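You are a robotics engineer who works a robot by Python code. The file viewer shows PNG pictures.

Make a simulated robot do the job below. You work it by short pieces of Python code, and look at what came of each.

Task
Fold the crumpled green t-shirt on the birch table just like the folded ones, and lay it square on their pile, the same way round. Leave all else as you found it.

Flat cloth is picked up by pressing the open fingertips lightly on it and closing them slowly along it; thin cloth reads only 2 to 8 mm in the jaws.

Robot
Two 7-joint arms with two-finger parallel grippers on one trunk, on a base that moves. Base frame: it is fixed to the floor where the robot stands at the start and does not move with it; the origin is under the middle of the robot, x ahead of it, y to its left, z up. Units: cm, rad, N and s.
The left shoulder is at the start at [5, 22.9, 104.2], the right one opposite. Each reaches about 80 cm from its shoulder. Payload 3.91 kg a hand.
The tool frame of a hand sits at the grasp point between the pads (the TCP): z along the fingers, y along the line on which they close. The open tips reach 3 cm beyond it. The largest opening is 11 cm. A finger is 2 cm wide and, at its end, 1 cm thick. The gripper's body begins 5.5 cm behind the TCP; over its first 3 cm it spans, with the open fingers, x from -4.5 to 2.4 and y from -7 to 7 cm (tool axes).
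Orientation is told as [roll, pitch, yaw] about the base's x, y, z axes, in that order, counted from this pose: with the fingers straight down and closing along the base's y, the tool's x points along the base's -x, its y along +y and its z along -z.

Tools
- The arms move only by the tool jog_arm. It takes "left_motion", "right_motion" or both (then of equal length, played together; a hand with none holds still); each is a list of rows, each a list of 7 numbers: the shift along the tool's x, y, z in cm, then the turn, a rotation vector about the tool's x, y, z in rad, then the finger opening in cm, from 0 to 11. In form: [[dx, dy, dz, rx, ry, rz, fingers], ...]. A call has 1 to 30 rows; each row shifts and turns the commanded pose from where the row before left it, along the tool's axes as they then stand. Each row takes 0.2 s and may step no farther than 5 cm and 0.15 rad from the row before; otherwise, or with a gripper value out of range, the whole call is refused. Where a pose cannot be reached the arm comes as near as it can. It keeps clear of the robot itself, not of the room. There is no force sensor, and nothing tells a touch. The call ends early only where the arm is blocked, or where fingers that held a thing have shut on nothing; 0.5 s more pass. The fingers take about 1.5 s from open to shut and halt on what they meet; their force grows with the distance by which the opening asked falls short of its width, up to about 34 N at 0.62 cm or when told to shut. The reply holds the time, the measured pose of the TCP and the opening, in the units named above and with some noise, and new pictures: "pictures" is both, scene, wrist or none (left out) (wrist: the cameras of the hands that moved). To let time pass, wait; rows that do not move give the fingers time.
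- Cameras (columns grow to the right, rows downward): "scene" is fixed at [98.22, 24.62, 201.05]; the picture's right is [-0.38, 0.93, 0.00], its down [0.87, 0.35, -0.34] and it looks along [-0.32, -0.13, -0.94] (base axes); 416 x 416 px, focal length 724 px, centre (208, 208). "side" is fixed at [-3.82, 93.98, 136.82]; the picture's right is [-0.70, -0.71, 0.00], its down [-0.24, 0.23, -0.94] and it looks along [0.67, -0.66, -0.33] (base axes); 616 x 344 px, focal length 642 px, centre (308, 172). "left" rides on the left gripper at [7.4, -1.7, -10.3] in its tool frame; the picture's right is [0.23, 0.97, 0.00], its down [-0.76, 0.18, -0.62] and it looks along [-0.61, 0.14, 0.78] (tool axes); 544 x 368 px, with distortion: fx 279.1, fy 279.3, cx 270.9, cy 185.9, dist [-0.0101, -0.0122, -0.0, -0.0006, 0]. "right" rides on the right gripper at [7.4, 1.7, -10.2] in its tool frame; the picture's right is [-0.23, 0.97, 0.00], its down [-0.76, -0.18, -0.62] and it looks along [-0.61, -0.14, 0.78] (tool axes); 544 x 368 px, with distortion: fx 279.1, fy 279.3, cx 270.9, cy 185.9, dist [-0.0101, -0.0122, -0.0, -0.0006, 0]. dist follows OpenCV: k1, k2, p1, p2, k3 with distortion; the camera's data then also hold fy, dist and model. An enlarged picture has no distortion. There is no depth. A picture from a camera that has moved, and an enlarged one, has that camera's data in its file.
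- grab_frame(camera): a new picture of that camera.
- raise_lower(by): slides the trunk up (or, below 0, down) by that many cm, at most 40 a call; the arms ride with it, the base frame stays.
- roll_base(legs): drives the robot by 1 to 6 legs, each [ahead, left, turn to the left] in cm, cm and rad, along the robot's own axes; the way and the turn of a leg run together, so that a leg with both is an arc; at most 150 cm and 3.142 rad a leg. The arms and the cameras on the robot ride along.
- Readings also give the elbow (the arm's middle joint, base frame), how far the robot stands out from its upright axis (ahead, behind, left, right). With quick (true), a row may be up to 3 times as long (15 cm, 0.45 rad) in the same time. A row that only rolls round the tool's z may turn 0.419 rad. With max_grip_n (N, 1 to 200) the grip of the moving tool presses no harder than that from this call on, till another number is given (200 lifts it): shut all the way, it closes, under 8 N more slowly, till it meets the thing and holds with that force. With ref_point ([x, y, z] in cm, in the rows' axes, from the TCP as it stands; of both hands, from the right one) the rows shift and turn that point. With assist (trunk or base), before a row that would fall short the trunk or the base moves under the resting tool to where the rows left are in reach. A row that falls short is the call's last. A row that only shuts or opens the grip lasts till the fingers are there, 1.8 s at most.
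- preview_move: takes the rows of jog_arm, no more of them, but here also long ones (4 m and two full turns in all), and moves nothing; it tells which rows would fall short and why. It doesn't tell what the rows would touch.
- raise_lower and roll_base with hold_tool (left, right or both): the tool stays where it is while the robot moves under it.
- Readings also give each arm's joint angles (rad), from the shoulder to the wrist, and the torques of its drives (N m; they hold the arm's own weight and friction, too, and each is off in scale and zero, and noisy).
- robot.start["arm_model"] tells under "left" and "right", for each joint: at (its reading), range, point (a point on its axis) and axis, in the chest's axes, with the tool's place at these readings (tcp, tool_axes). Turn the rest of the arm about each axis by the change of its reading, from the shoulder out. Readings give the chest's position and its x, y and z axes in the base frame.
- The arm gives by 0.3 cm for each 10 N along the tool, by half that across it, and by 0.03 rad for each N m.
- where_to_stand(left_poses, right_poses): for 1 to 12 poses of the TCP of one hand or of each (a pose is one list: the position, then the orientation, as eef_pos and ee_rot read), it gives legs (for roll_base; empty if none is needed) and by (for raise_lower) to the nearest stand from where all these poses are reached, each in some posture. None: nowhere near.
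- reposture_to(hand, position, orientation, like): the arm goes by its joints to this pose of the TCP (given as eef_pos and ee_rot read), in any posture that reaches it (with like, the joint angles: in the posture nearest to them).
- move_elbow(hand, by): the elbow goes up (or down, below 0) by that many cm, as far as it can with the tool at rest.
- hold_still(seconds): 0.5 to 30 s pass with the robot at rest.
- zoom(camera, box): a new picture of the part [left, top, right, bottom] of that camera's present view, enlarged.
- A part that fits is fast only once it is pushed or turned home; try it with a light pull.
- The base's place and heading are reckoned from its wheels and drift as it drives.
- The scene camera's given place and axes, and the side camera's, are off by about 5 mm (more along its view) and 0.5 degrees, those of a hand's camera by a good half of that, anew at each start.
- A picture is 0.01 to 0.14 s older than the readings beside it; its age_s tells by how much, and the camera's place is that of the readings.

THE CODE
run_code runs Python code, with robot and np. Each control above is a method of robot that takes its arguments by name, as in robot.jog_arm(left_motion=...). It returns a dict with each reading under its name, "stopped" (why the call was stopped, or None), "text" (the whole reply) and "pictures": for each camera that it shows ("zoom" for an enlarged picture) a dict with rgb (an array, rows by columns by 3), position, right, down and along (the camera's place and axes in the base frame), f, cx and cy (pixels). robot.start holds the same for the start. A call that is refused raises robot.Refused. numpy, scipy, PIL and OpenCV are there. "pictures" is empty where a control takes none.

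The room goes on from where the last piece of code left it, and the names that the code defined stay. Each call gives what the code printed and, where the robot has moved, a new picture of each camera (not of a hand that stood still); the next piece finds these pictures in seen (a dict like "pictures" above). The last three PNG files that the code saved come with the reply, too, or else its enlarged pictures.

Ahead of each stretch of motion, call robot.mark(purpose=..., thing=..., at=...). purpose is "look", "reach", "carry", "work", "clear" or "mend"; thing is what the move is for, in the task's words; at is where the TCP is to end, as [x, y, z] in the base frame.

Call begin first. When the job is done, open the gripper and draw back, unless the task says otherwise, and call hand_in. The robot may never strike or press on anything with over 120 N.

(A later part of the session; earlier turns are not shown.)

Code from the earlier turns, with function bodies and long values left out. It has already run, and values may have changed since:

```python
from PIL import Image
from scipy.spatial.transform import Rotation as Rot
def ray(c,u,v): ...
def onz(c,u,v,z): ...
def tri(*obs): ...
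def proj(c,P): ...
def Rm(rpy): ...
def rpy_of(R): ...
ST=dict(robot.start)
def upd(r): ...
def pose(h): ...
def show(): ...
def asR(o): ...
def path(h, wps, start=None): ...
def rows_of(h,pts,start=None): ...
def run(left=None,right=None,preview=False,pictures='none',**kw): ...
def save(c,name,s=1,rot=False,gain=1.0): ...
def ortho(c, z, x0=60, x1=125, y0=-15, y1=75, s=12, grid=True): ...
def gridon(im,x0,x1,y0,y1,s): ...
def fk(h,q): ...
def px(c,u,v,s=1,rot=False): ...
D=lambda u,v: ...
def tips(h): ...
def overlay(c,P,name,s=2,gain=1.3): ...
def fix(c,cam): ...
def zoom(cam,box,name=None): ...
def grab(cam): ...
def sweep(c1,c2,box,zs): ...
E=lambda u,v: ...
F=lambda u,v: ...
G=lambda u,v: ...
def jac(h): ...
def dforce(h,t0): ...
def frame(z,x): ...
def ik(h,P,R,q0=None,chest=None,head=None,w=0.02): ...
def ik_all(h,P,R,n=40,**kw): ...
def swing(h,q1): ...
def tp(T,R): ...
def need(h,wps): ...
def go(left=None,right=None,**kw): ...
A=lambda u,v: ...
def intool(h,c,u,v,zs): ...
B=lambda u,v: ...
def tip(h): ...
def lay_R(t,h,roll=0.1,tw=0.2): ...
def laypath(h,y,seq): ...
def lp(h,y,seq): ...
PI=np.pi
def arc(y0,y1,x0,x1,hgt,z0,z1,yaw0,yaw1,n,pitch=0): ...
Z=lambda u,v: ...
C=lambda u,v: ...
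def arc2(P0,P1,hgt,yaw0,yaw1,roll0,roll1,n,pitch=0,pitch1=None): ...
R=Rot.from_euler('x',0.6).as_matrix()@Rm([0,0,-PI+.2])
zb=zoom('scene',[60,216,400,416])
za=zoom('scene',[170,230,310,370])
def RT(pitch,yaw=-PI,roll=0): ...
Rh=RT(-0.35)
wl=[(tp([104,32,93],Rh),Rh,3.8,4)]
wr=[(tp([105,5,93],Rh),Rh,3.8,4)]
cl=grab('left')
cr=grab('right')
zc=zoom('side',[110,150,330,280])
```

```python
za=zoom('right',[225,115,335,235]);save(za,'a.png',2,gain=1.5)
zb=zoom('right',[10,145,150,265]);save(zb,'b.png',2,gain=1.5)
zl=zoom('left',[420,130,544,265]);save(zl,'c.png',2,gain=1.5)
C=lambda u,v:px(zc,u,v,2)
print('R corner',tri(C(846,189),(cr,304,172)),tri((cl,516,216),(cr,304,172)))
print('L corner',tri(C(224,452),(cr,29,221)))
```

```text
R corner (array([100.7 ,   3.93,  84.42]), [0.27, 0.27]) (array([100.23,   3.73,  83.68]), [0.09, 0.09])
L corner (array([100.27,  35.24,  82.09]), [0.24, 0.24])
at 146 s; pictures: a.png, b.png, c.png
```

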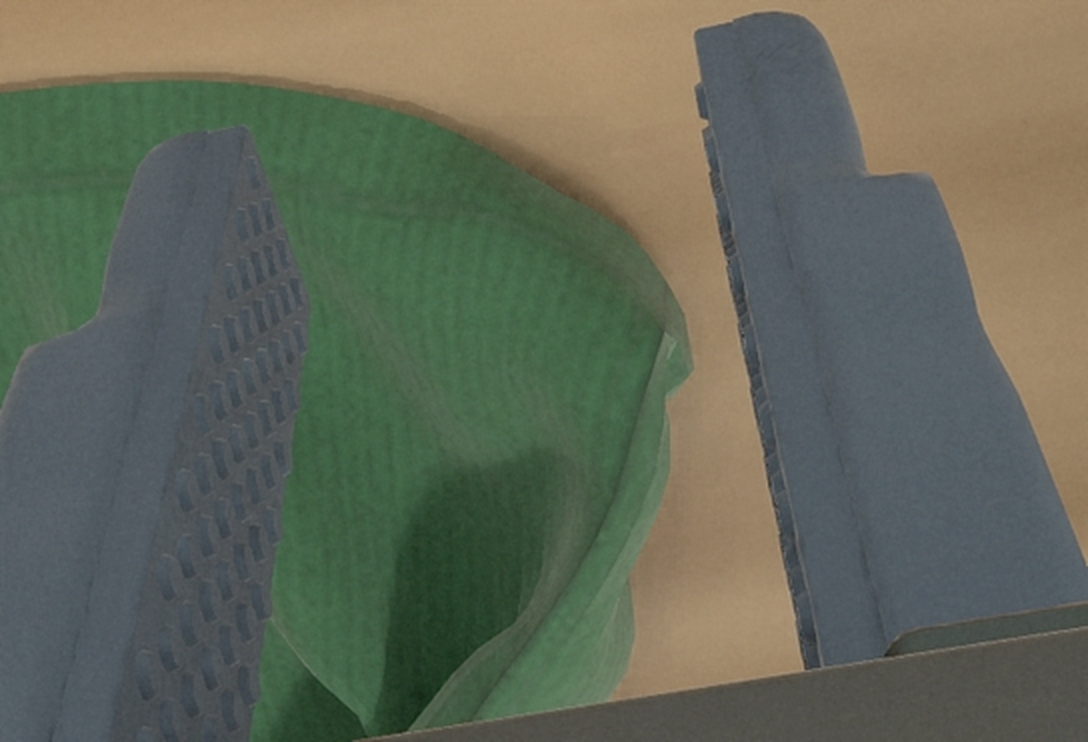

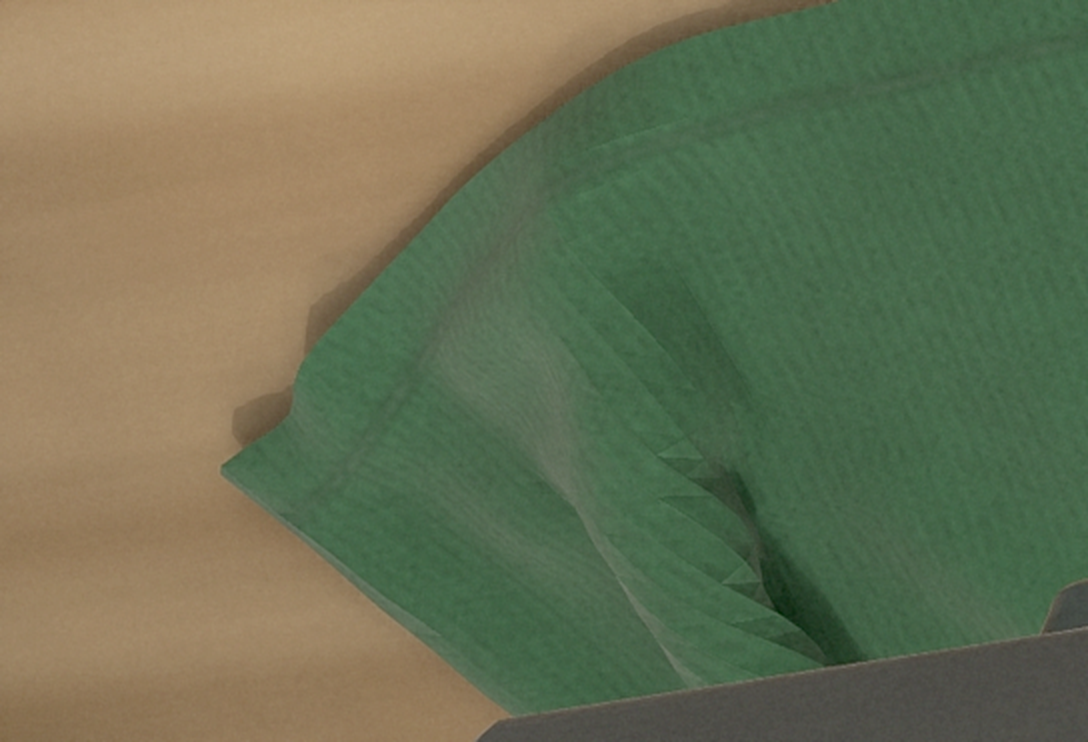

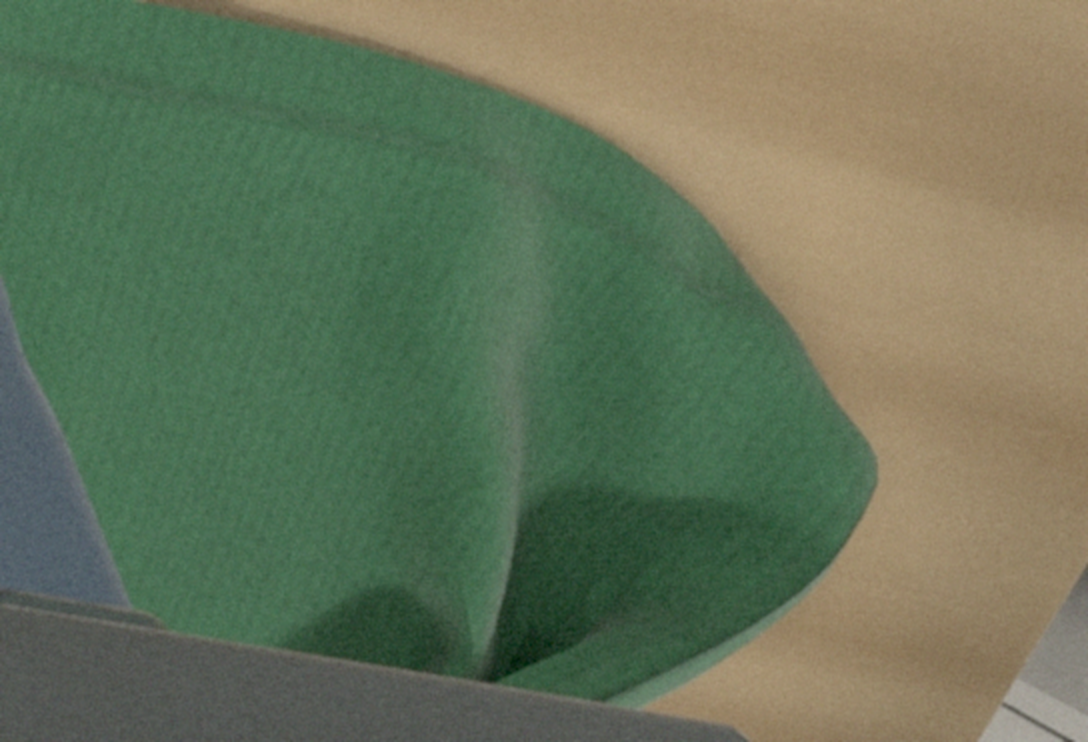

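```python
print(onz(*px(zb,510,715,2),82.5),onz(*px(zb,222,467,2),82.3))
RLh=RT(-0.1,-PI+0.45);RRh=RT(-0.1,-PI-0.4)
TL=np.array([99.6,33.7,82.0]);TR=np.array([99.4,4.7,82.3])
go(left=[(tp(TL+[0,0,4],RLh),RLh,3.8,5),(tp(TL+[0,0,1.3],RLh),RLh,3.8,2)],right=[(tp(TR+[0,0,4],RRh),RRh,3.6,5),(tp(TR+[0,0,1.3],RRh),RRh,3.6,2)])
tl=ST['left_joint torques'];tr=ST['right_joint torques']
go(left=[(tp(TL,RLh),RLh,3.8,2)],right=[(tp(TR,RRh),RRh,3.6,2)]);show();print(dforce('left',tl),dforce('right',tr),tip('left'),tip('right'))
za=zoom('left',[180,60,380,210]);save(za,'a.png',1.6,gain=1.4)
zb=zoom('right',[180,60,380,210]);save(zb,'b.png',1.6,gain=1.4)
```

```text
[94.54084142 31.49001325 82.5       ] [100.2774048   34.84771239  82.3       ]
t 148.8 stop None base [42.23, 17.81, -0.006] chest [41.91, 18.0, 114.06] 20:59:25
left [99.24, 33.73, 85.01] [0.049, 0.092, -2.69] gap 3.57 q [1.555, 0.463, -1.888, 1.258, -1.56, 1.183, 1.271] el [75.82, 52.8, 112.98]
right [99.01, 4.7, 85.24] [-0.038, 0.094, 2.737] gap 3.76 q [1.616, 0.358, -1.998, 1.223, -1.463, 1.134, 1.248] el [76.31, -14.3, 114.58]
[-0.7  0.4  0.1] [-1.4  0.1  2.2] [99.55180908 33.71792115 82.0262726 ] [99.31352831  4.69400647 82.25540042]
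at 149 s; pictures: scene, right, left, side, a.png, b.png
```

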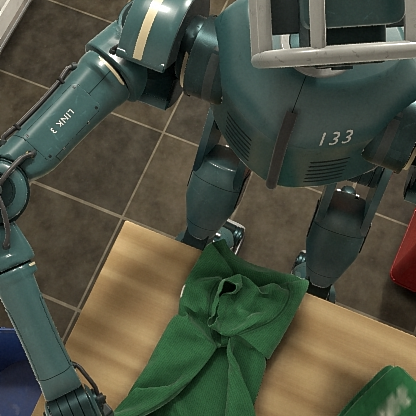

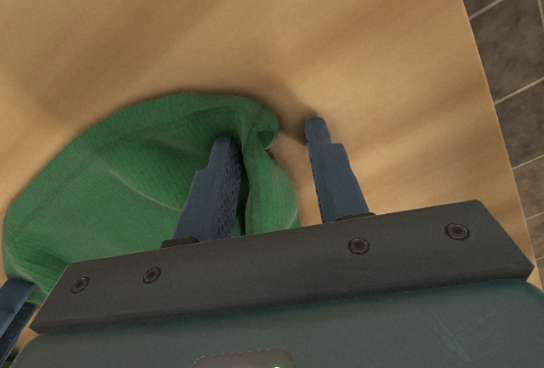

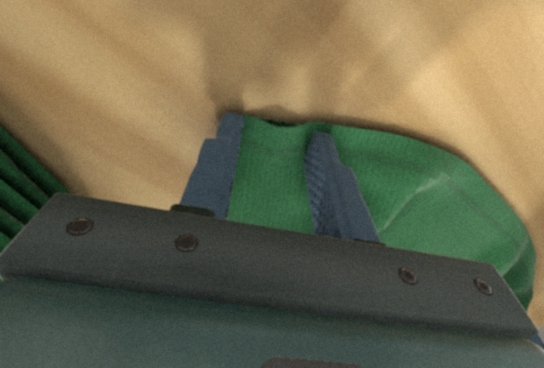

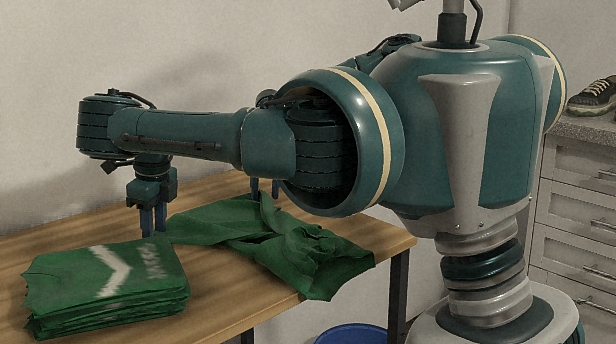

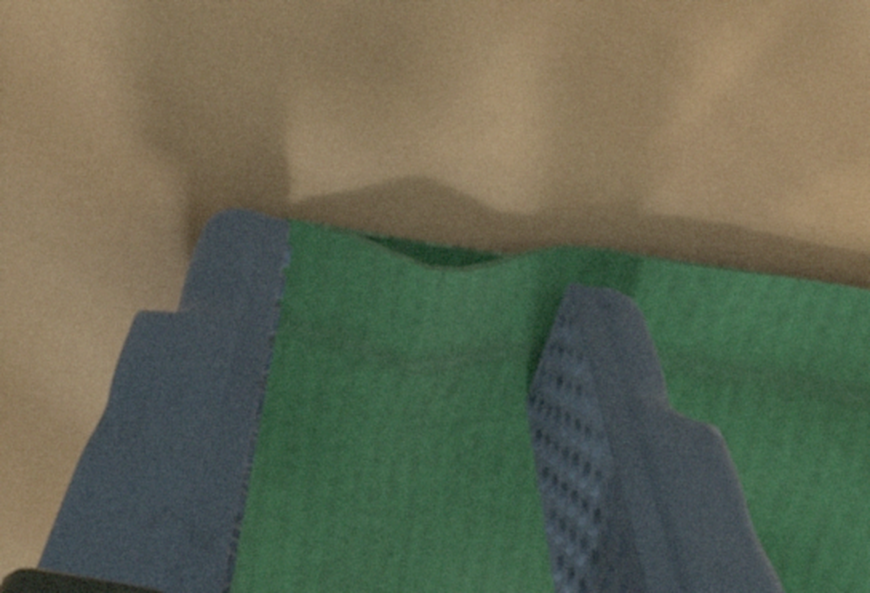

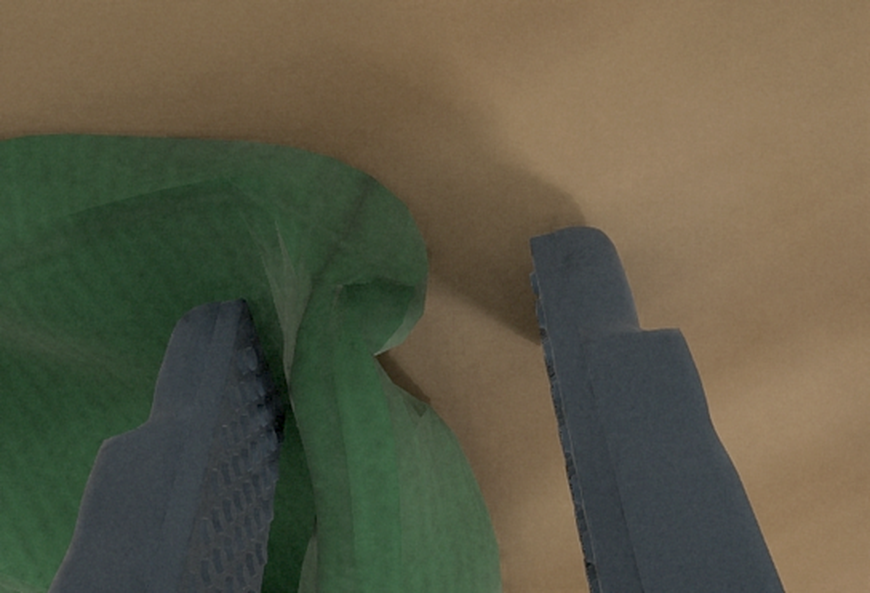

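```python
out=np.array([-np.sin(.45),np.cos(.45),0])
TL2=TL+out*0.9
go(left=[(tp(TL2+[0,0,.4],RLh),RLh,5.0,3),(tp(TL2+[0,0,-.4],RLh),RLh,5.0,2)]);print(dforce('left',tl),tip('left'))
za=zoom('left',[180,60,380,210]);save(za,'a.png',1.6,gain=1.4)
```

```text
[-3.4  1.1  7.9] [99.24466552 34.45381061 81.9145088 ]
at 150 s; pictures: scene, left, side, a.png
```

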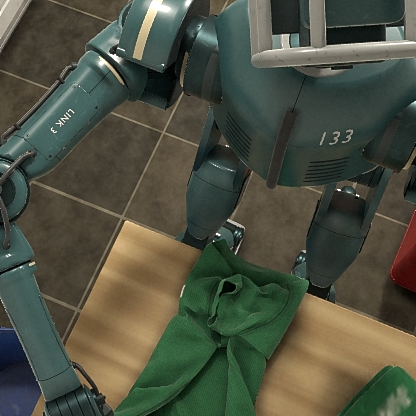

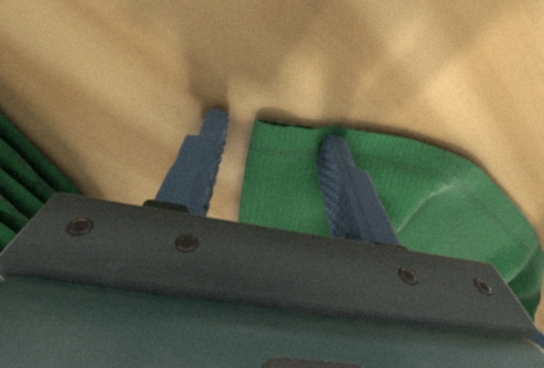

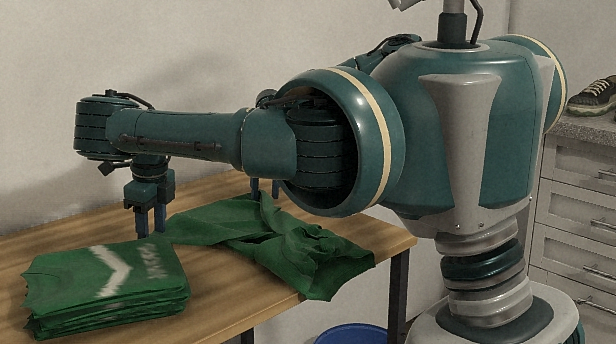

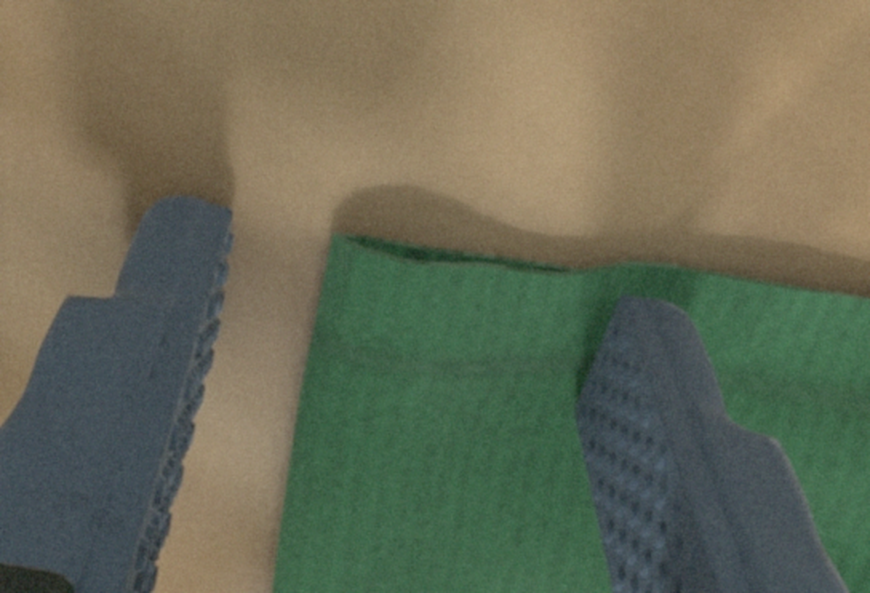

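```python
robot.mark(purpose='work',thing='green t-shirt: draw the hem corners straight',at=[104,5,86.5])
go(left=[(tp(TL2-out*.7+[0,0,-.25],RLh),RLh,0,9),(None,None,0,1)],right=[(tp(TR+[0,0,-.05],RRh),RRh,0,9),(None,None,0,1)]);show()
RL_=RT(-0.3,-PI+0.1);RR_=RT(-0.3,-PI-0.1)
go(left=[(tp([100.5,33.5,84],RLh),RLh,0,2),(tp([105,32.5,84.3],RL_),RL_,0,5)],right=[(tp([100.3,4.7,84],RRh),RRh,0,2),(tp([105,5,84.3],RR_),RR_,0,5)]);show()
zb=zoom('scene',[60,216,400,416]);Image.fromarray(ortho(zb,82.9,58,105,-12,50,16)).save('b.png')
zc=zoom('side',[110,170,400,310]);save(zc,'c.png',2,gain=1.5)
```

```text
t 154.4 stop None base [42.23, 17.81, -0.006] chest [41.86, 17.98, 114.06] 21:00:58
left [99.26, 33.89, 84.89] [0.05, 0.095, -2.686] gap 0.3 q [1.55, 0.466, -1.887, 1.258, -1.566, 1.18, 1.269] el [75.71, 52.9, 112.79]
right [99.07, 4.66, 85.25] [-0.042, 0.095, 2.737] gap 0.3 q [1.613, 0.358, -1.995, 1.216, -1.463, 1.133, 1.243] el [76.3, -14.3, 114.48]
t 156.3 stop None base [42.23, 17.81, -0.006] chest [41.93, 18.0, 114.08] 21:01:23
left [104.1, 32.49, 86.69] [0.021, 0.291, -3.044] gap 0.3 q [1.581, 0.394, -1.915, 1.175, -1.662, 1.065, 0.953] el [76.5, 50.81, 113.71]
right [104.24, 5.08, 87.08] [-0.03, 0.295, 3.044] gap 0.3 q [1.639, 0.309, -2.021, 1.133, -1.557, 1.007, 0.953] el [76.71, -12.9, 115.2]
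at 157 s; pictures: scene, right, left, side, b.png, c.png
```

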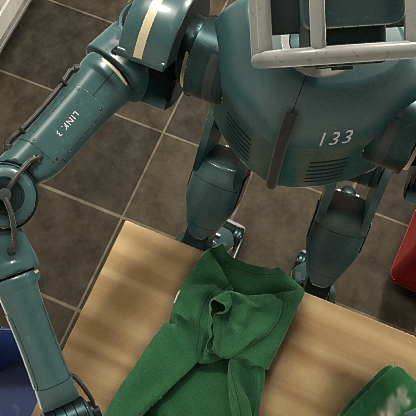

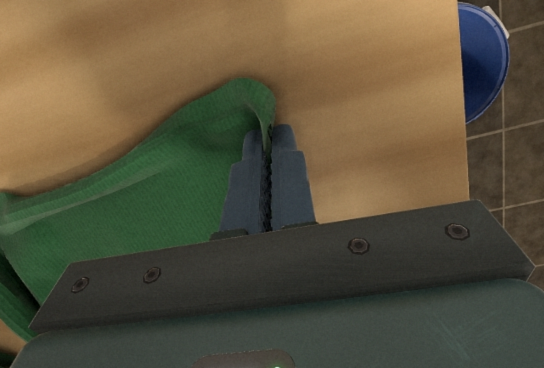

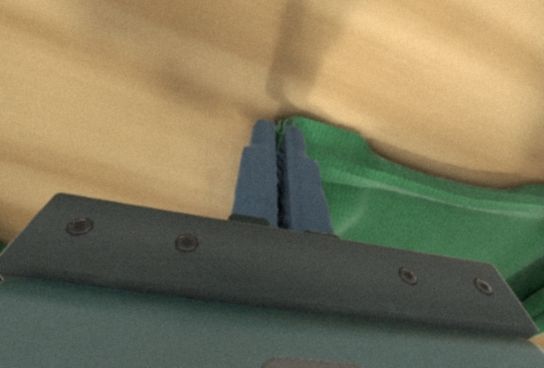

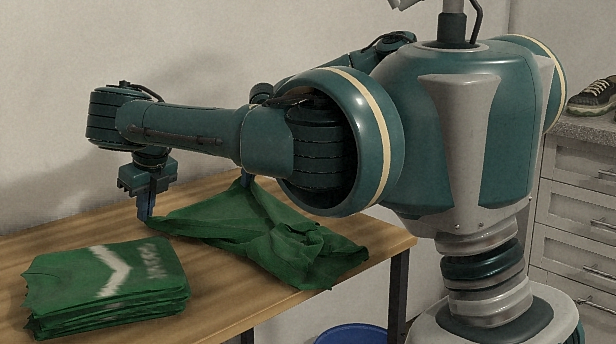

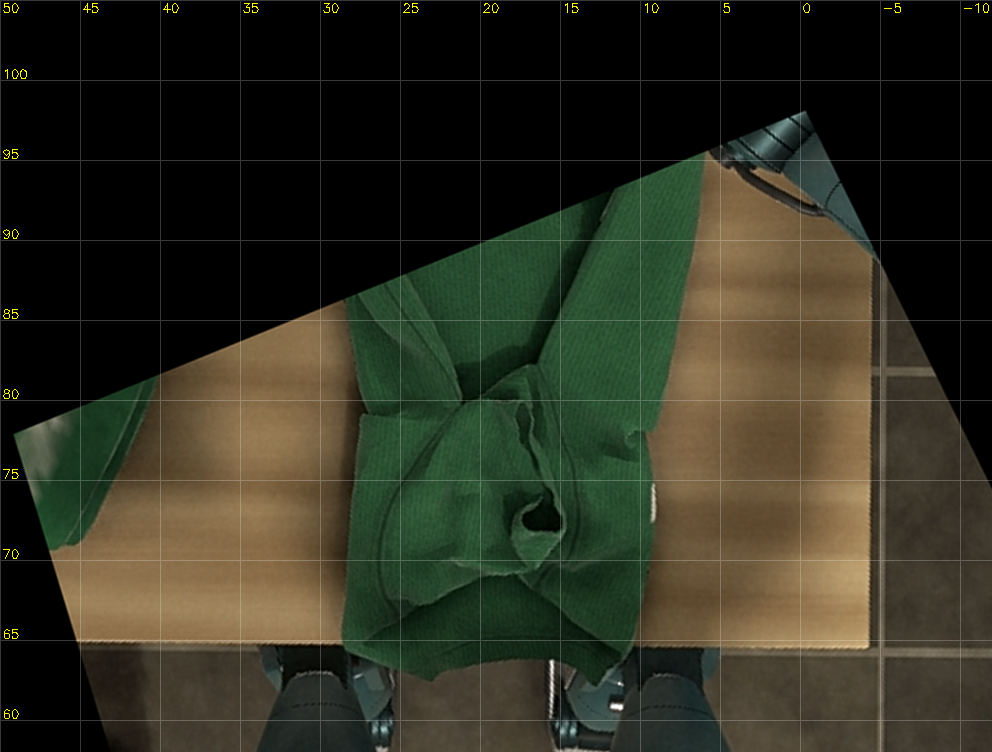

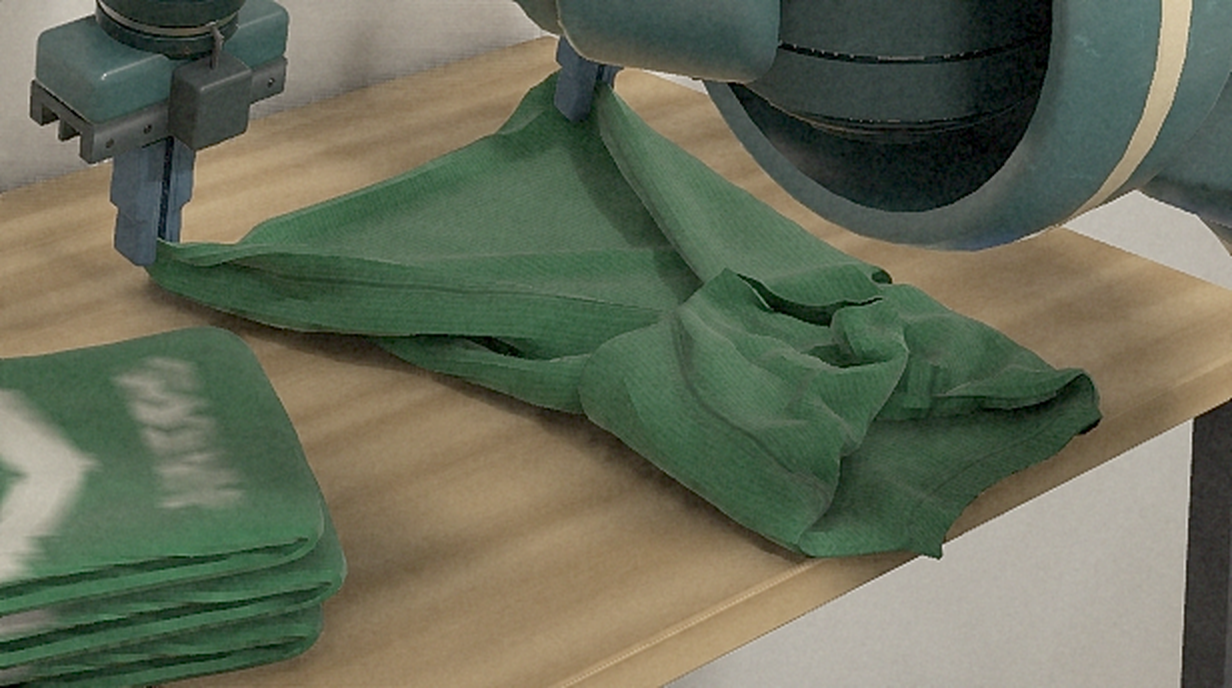

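```python
cl=grab('left');cr=grab('right')
a=ortho(cl,82.4,88,114,-2,40,22,grid=False);b=ortho(cr,82.4,88,114,-2,40,22,grid=False)
Image.fromarray(np.vstack([gridon(a,88,114,-2,40,22),gridon(b,88,114,-2,40,22)])).save('a.png')
zb=zoom('scene',[130,270,300,416]);save(zb,'b.png',2.4,gain=1.4)
zc=zoom('side',[190,210,320,290]);save(zc,'c.png',2,gain=1.7)
```

```text
at 157 s; pictures: a.png, b.png, c.png
```

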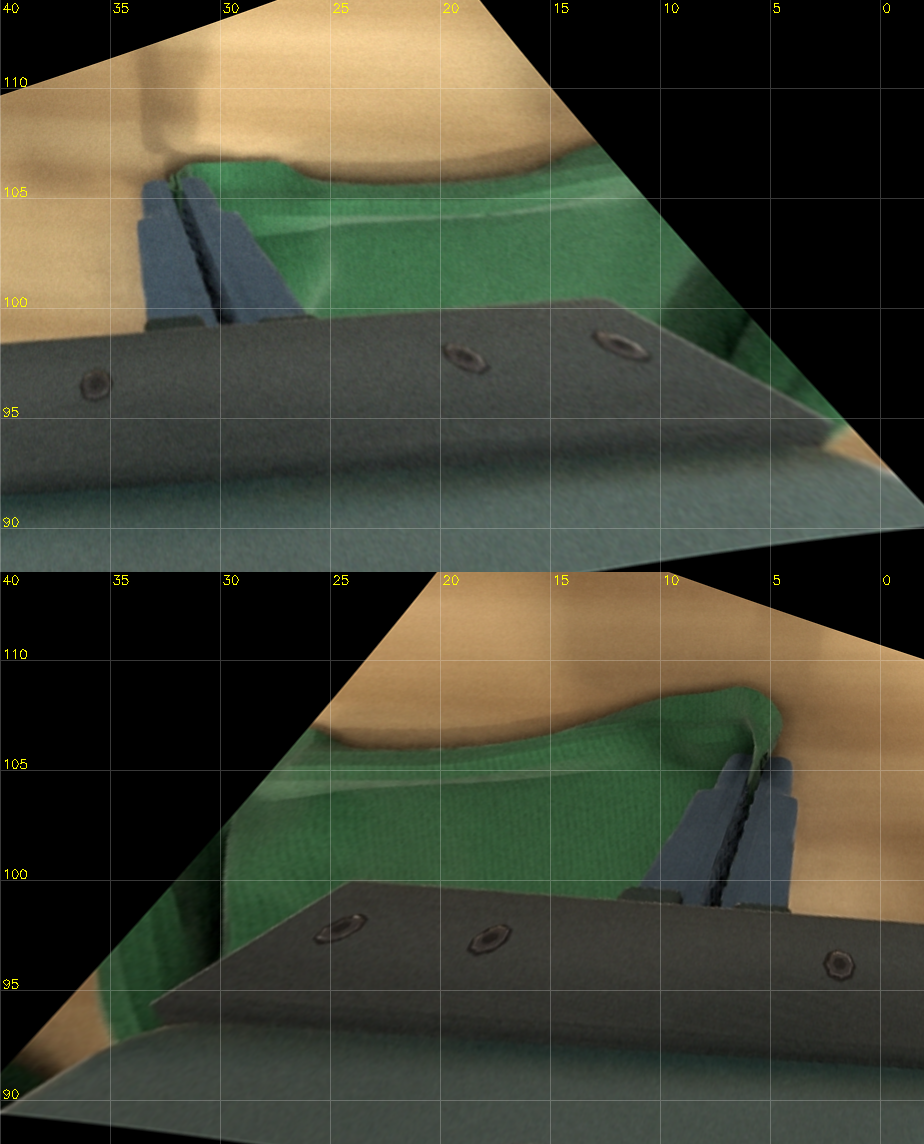

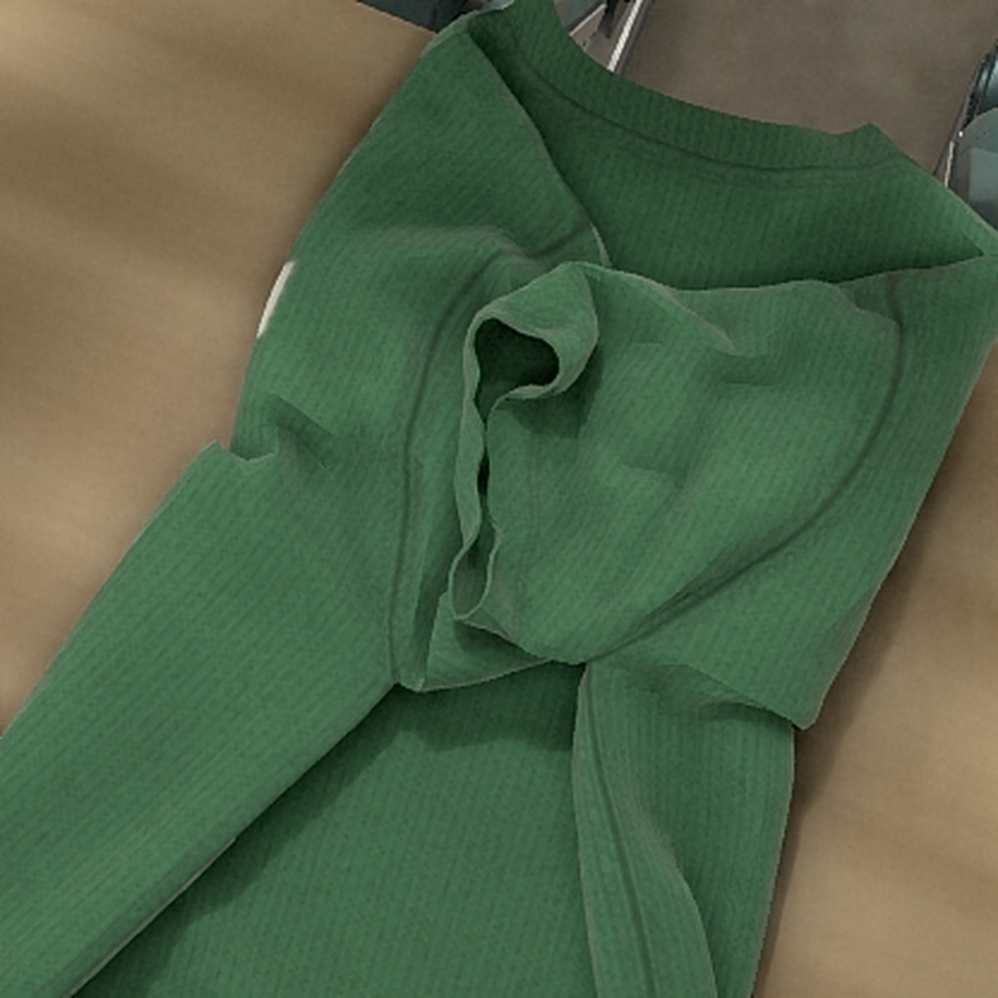

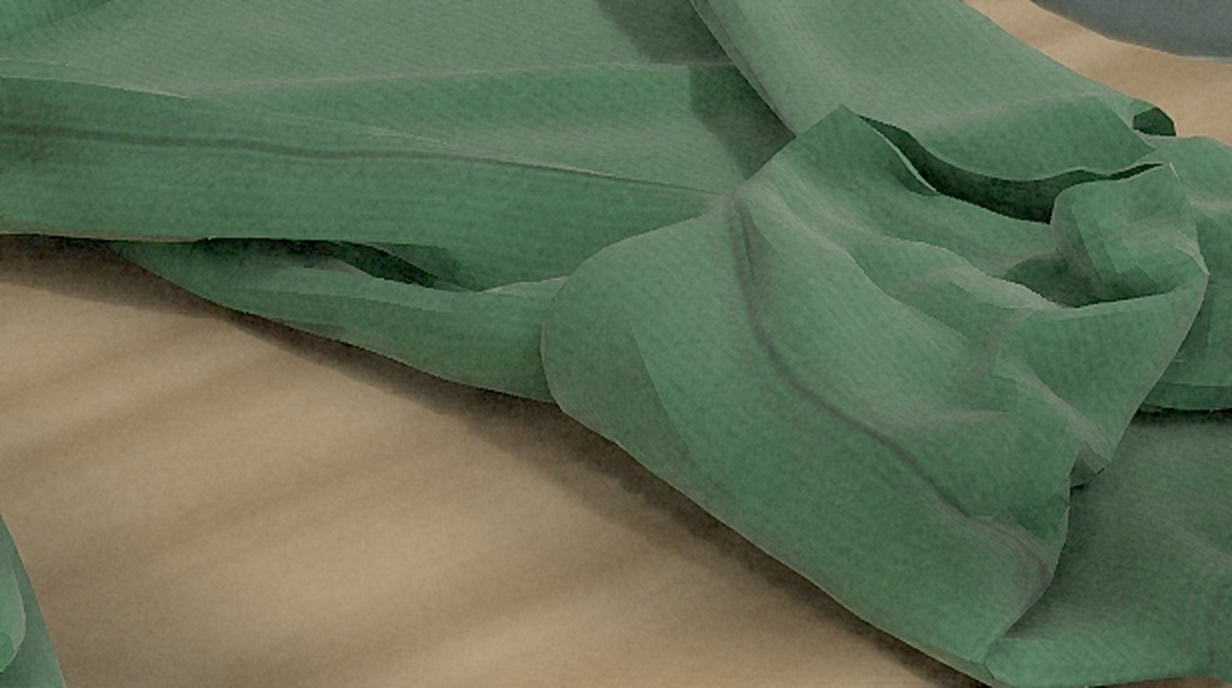

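```python
wr=arc2([105,5,84.3],[103.8,14.8,83.9],3.0,-PI-.1,-PI,0,-0.2,10,pitch=-.3,pitch1=-.42)
r=go(right=wr,preview=True)
if 'every row' in r['text']:
    robot.mark(purpose='work',thing='green t-shirt: fold the first side in at the hem',at=list(wr[-1][0]))
    go(right=wr);show()
    cr=grab('right');Image.fromarray(ortho(cr,82.8,88,114,-2,40,22)).save('a.png')
    zb=zoom('scene',[60,216,400,416]);Image.fromarray(ortho(zb,82.9,58,105,-12,50,16)).save('b.png')
    zc=zoom('side',[110,170,400,310]);save(zc,'c.png',2,gain=1.5)
```

```text
every row is in reach
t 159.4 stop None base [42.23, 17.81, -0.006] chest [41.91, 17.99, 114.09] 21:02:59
left [104.1, 32.49, 86.69] [0.023, 0.29, -3.042] gap 0.3 q [1.581, 0.394, -1.913, 1.173, -1.66, 1.066, 0.951] el [76.5, 50.81, 113.71]
right [102.61, 15.34, 86.59] [0.199, 0.426, 3.142] gap 0.3 q [1.641, -0.03, -2.112, 1.042, -1.728, 1.129, 1.229] el [77.71, -2.6, 115.2]
at 160 s; pictures: scene, right, side, a.png, b.png, c.png
```

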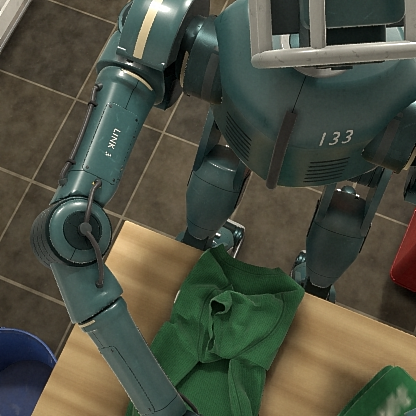

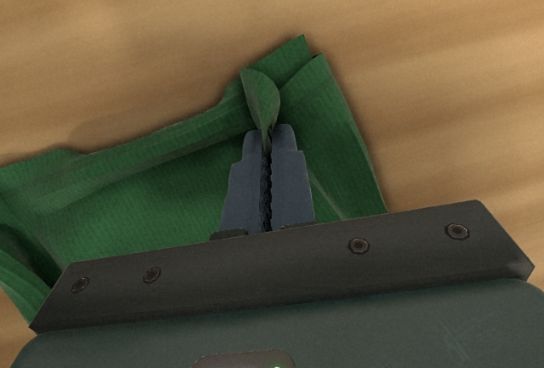

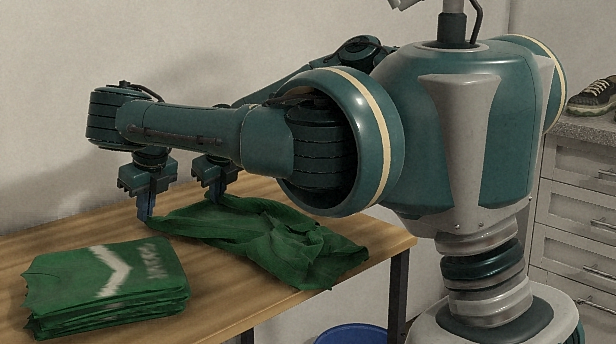

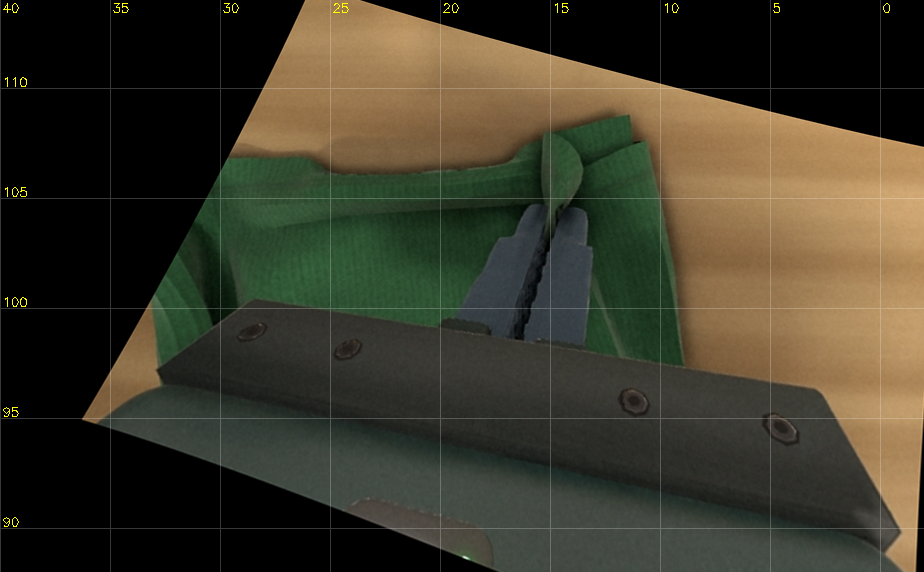

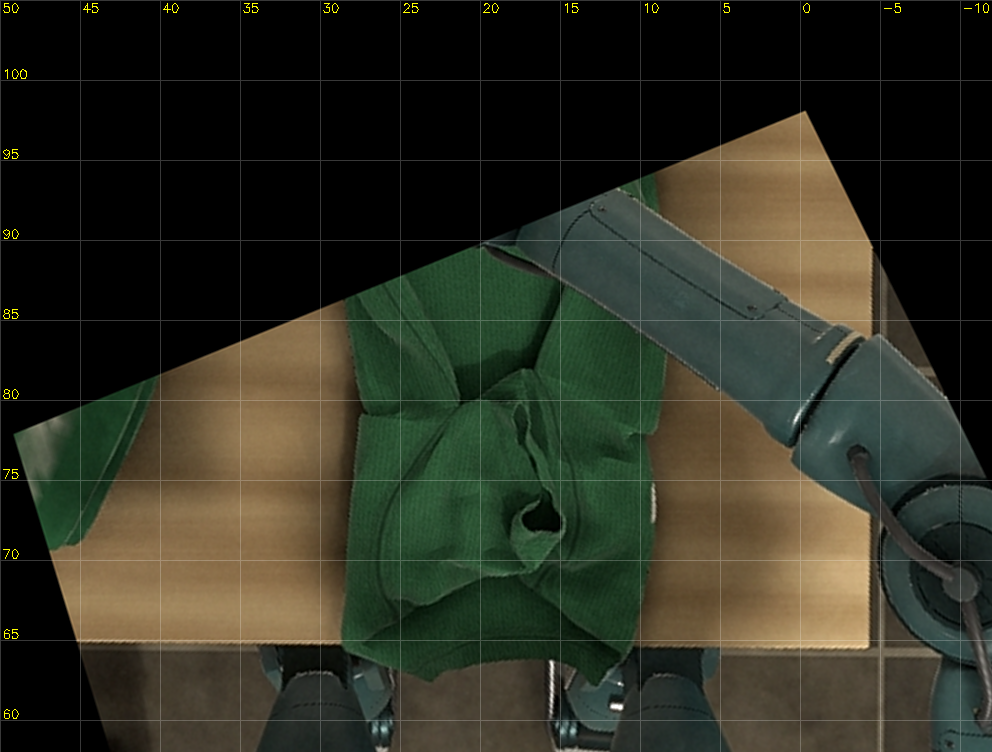

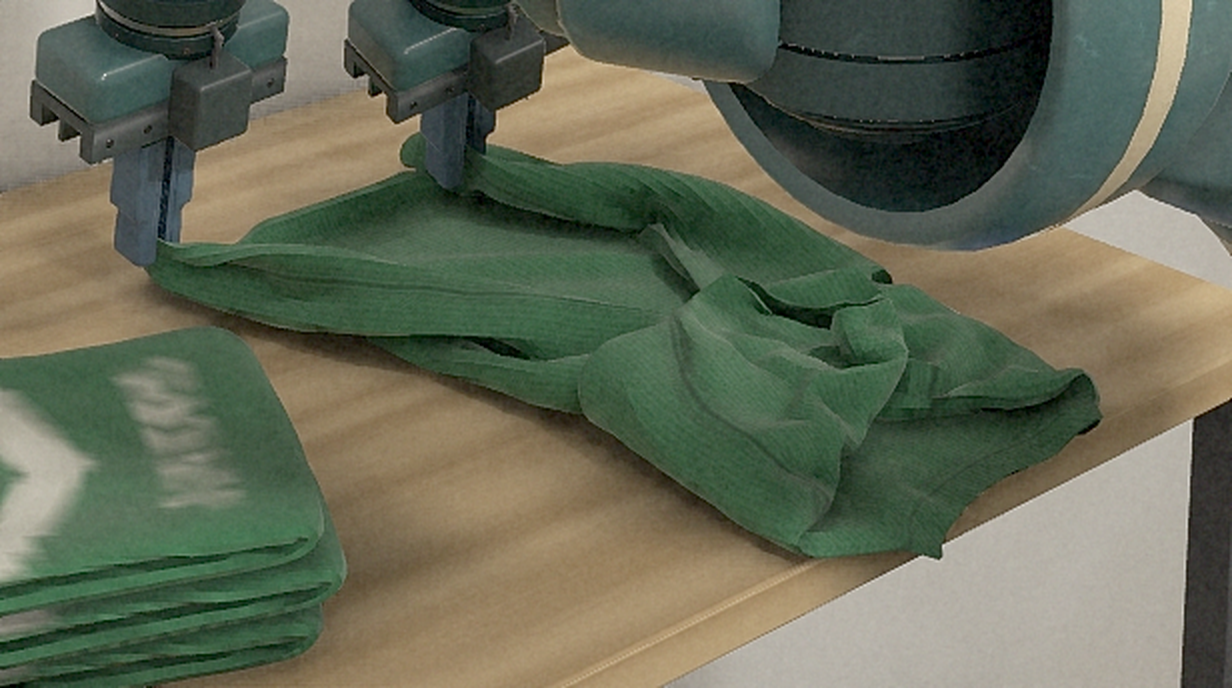

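```python
Rr=RT(-.42,-PI,-.2)
robot.mark(purpose='clear',thing='hem corner of the green t-shirt',at=[99,8,96])
go(right=[(tp([104.8,14.2,83.4],Rr),Rr,0,2),(tp([105,15.3,83.4],Rr),Rr,2.4,3),(tp([105,17.8,83.5],Rr),Rr,2.6,3),(tp([104.5,17.8,87],Rr),Rr,2.6,2),(tp([101,8,94],RT(-.15)),RT(-.15),3.5,4)]);show()
cr=grab('right');Image.fromarray(ortho(cr,82.8,80,114,-2,40,22)).save('a.png')
zb=zoom('scene',[60,216,400,416]);Image.fromarray(ortho(zb,82.9,58,105,-12,50,16)).save('b.png')
zc=zoom('side',[110,170,400,310]);save(zc,'c.png',2,gain=1.5)
```

```text
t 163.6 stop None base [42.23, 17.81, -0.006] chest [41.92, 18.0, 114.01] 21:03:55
left [104.1, 32.5, 86.68] [0.023, 0.29, -3.042] gap 0.3 q [1.583, 0.394, -1.913, 1.173, -1.66, 1.068, 0.951] el [76.5, 50.81, 113.71]
right [100.5, 8.05, 97.01] [-0.003, 0.148, 3.134] gap 3.53 q [1.794, 0.302, -1.904, 1.197, -1.382, 1.307, 0.857] el [76.19, -12.6, 120.09]
at 164 s; pictures: scene, right, side, a.png, b.png, c.png
```

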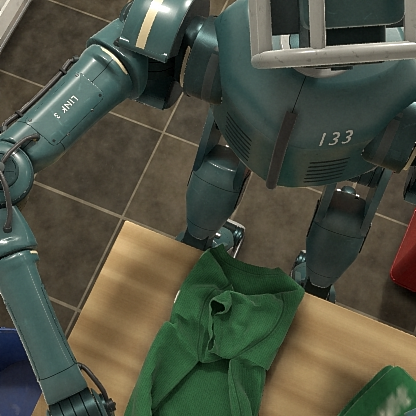

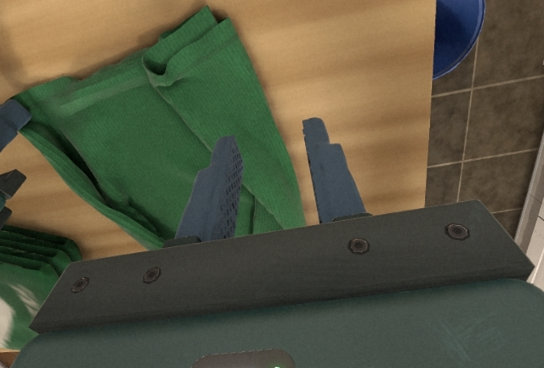

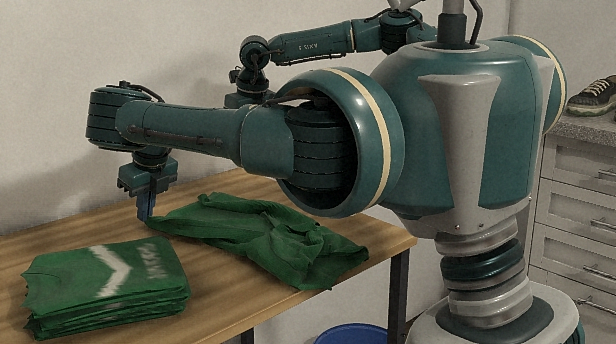

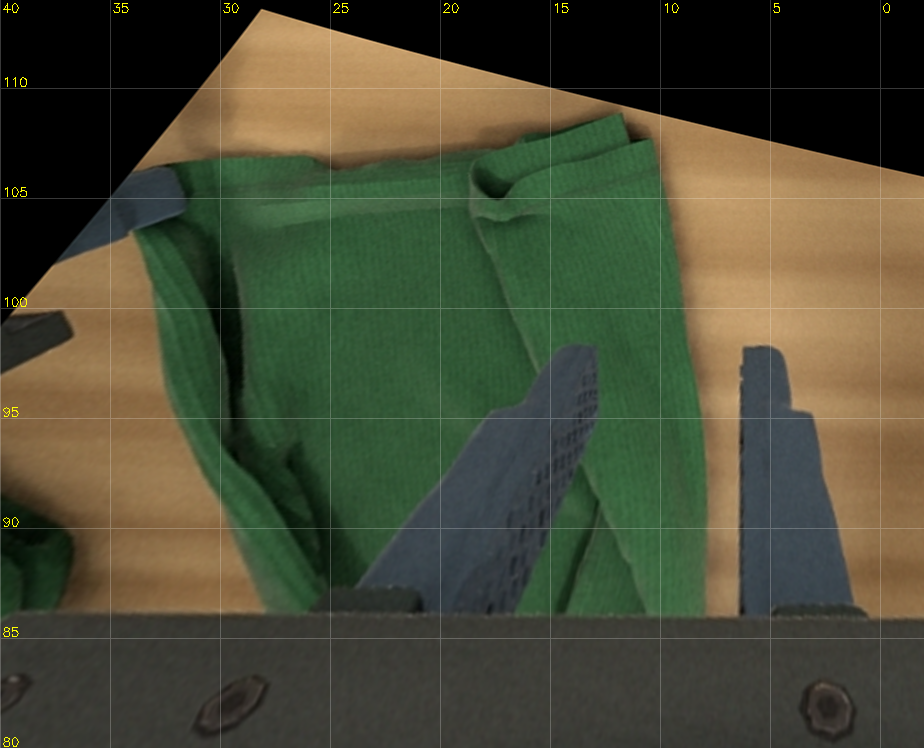

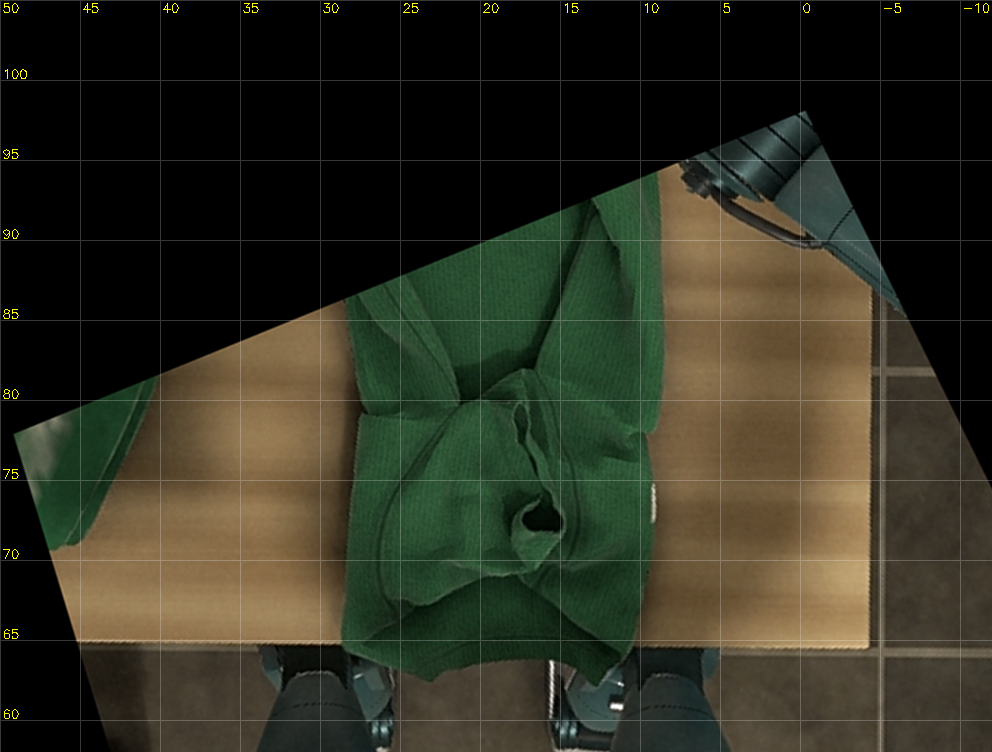

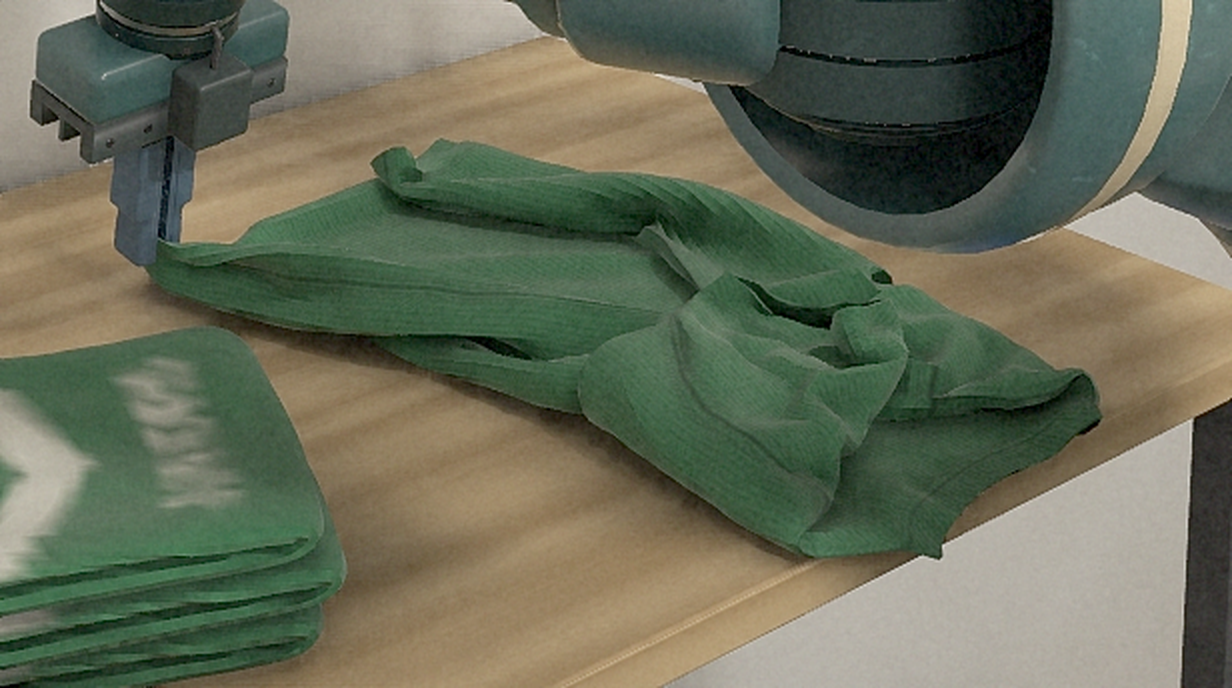

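```python
wl=arc2([105,32.5,84.3],[105.6,25.3,83.9],2.8,-PI+.1,-PI,0,0.3,9,pitch=-.3,pitch1=-.42)
wr=[(tp([101,2,94],RT(-.15)),RT(-.15),3.5,4)]
r=go(left=wl,right=wr,preview=True)
if 'every row' in r['text']:
    robot.mark(purpose='work',thing='green t-shirt: fold the second side in at the hem',at=list(wl[-1][0]))
    go(left=wl,right=wr);show()
    cl=grab('left');Image.fromarray(ortho(cl,82.8,88,114,-2,40,22)).save('a.png')
    zb=zoom('scene',[60,216,400,416]);Image.fromarray(ortho(zb,82.9,58,105,-12,50,16)).save('b.png')
    zc=zoom('side',[110,170,400,310]);save(zc,'c.png',2,gain=1.5)
```

```text
every row is in reach
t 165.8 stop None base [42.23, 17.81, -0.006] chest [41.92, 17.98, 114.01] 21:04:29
left [104.46, 24.4, 86.59] [-0.296, 0.422, 3.142] gap 0.3 q [1.585, 0.035, -2.032, 0.99, -1.836, 1.237, 1.162] el [78.1, 39.89, 113.5]
right [100.61, 1.99, 96.97] [0.005, 0.15, -3.14] gap 3.53 q [1.805, 0.445, -1.915, 1.265, -1.403, 1.306, 0.775] el [74.81, -16.8, 119.99]
at 166 s; pictures: scene, right, left, side, a.png, b.png, c.png
```

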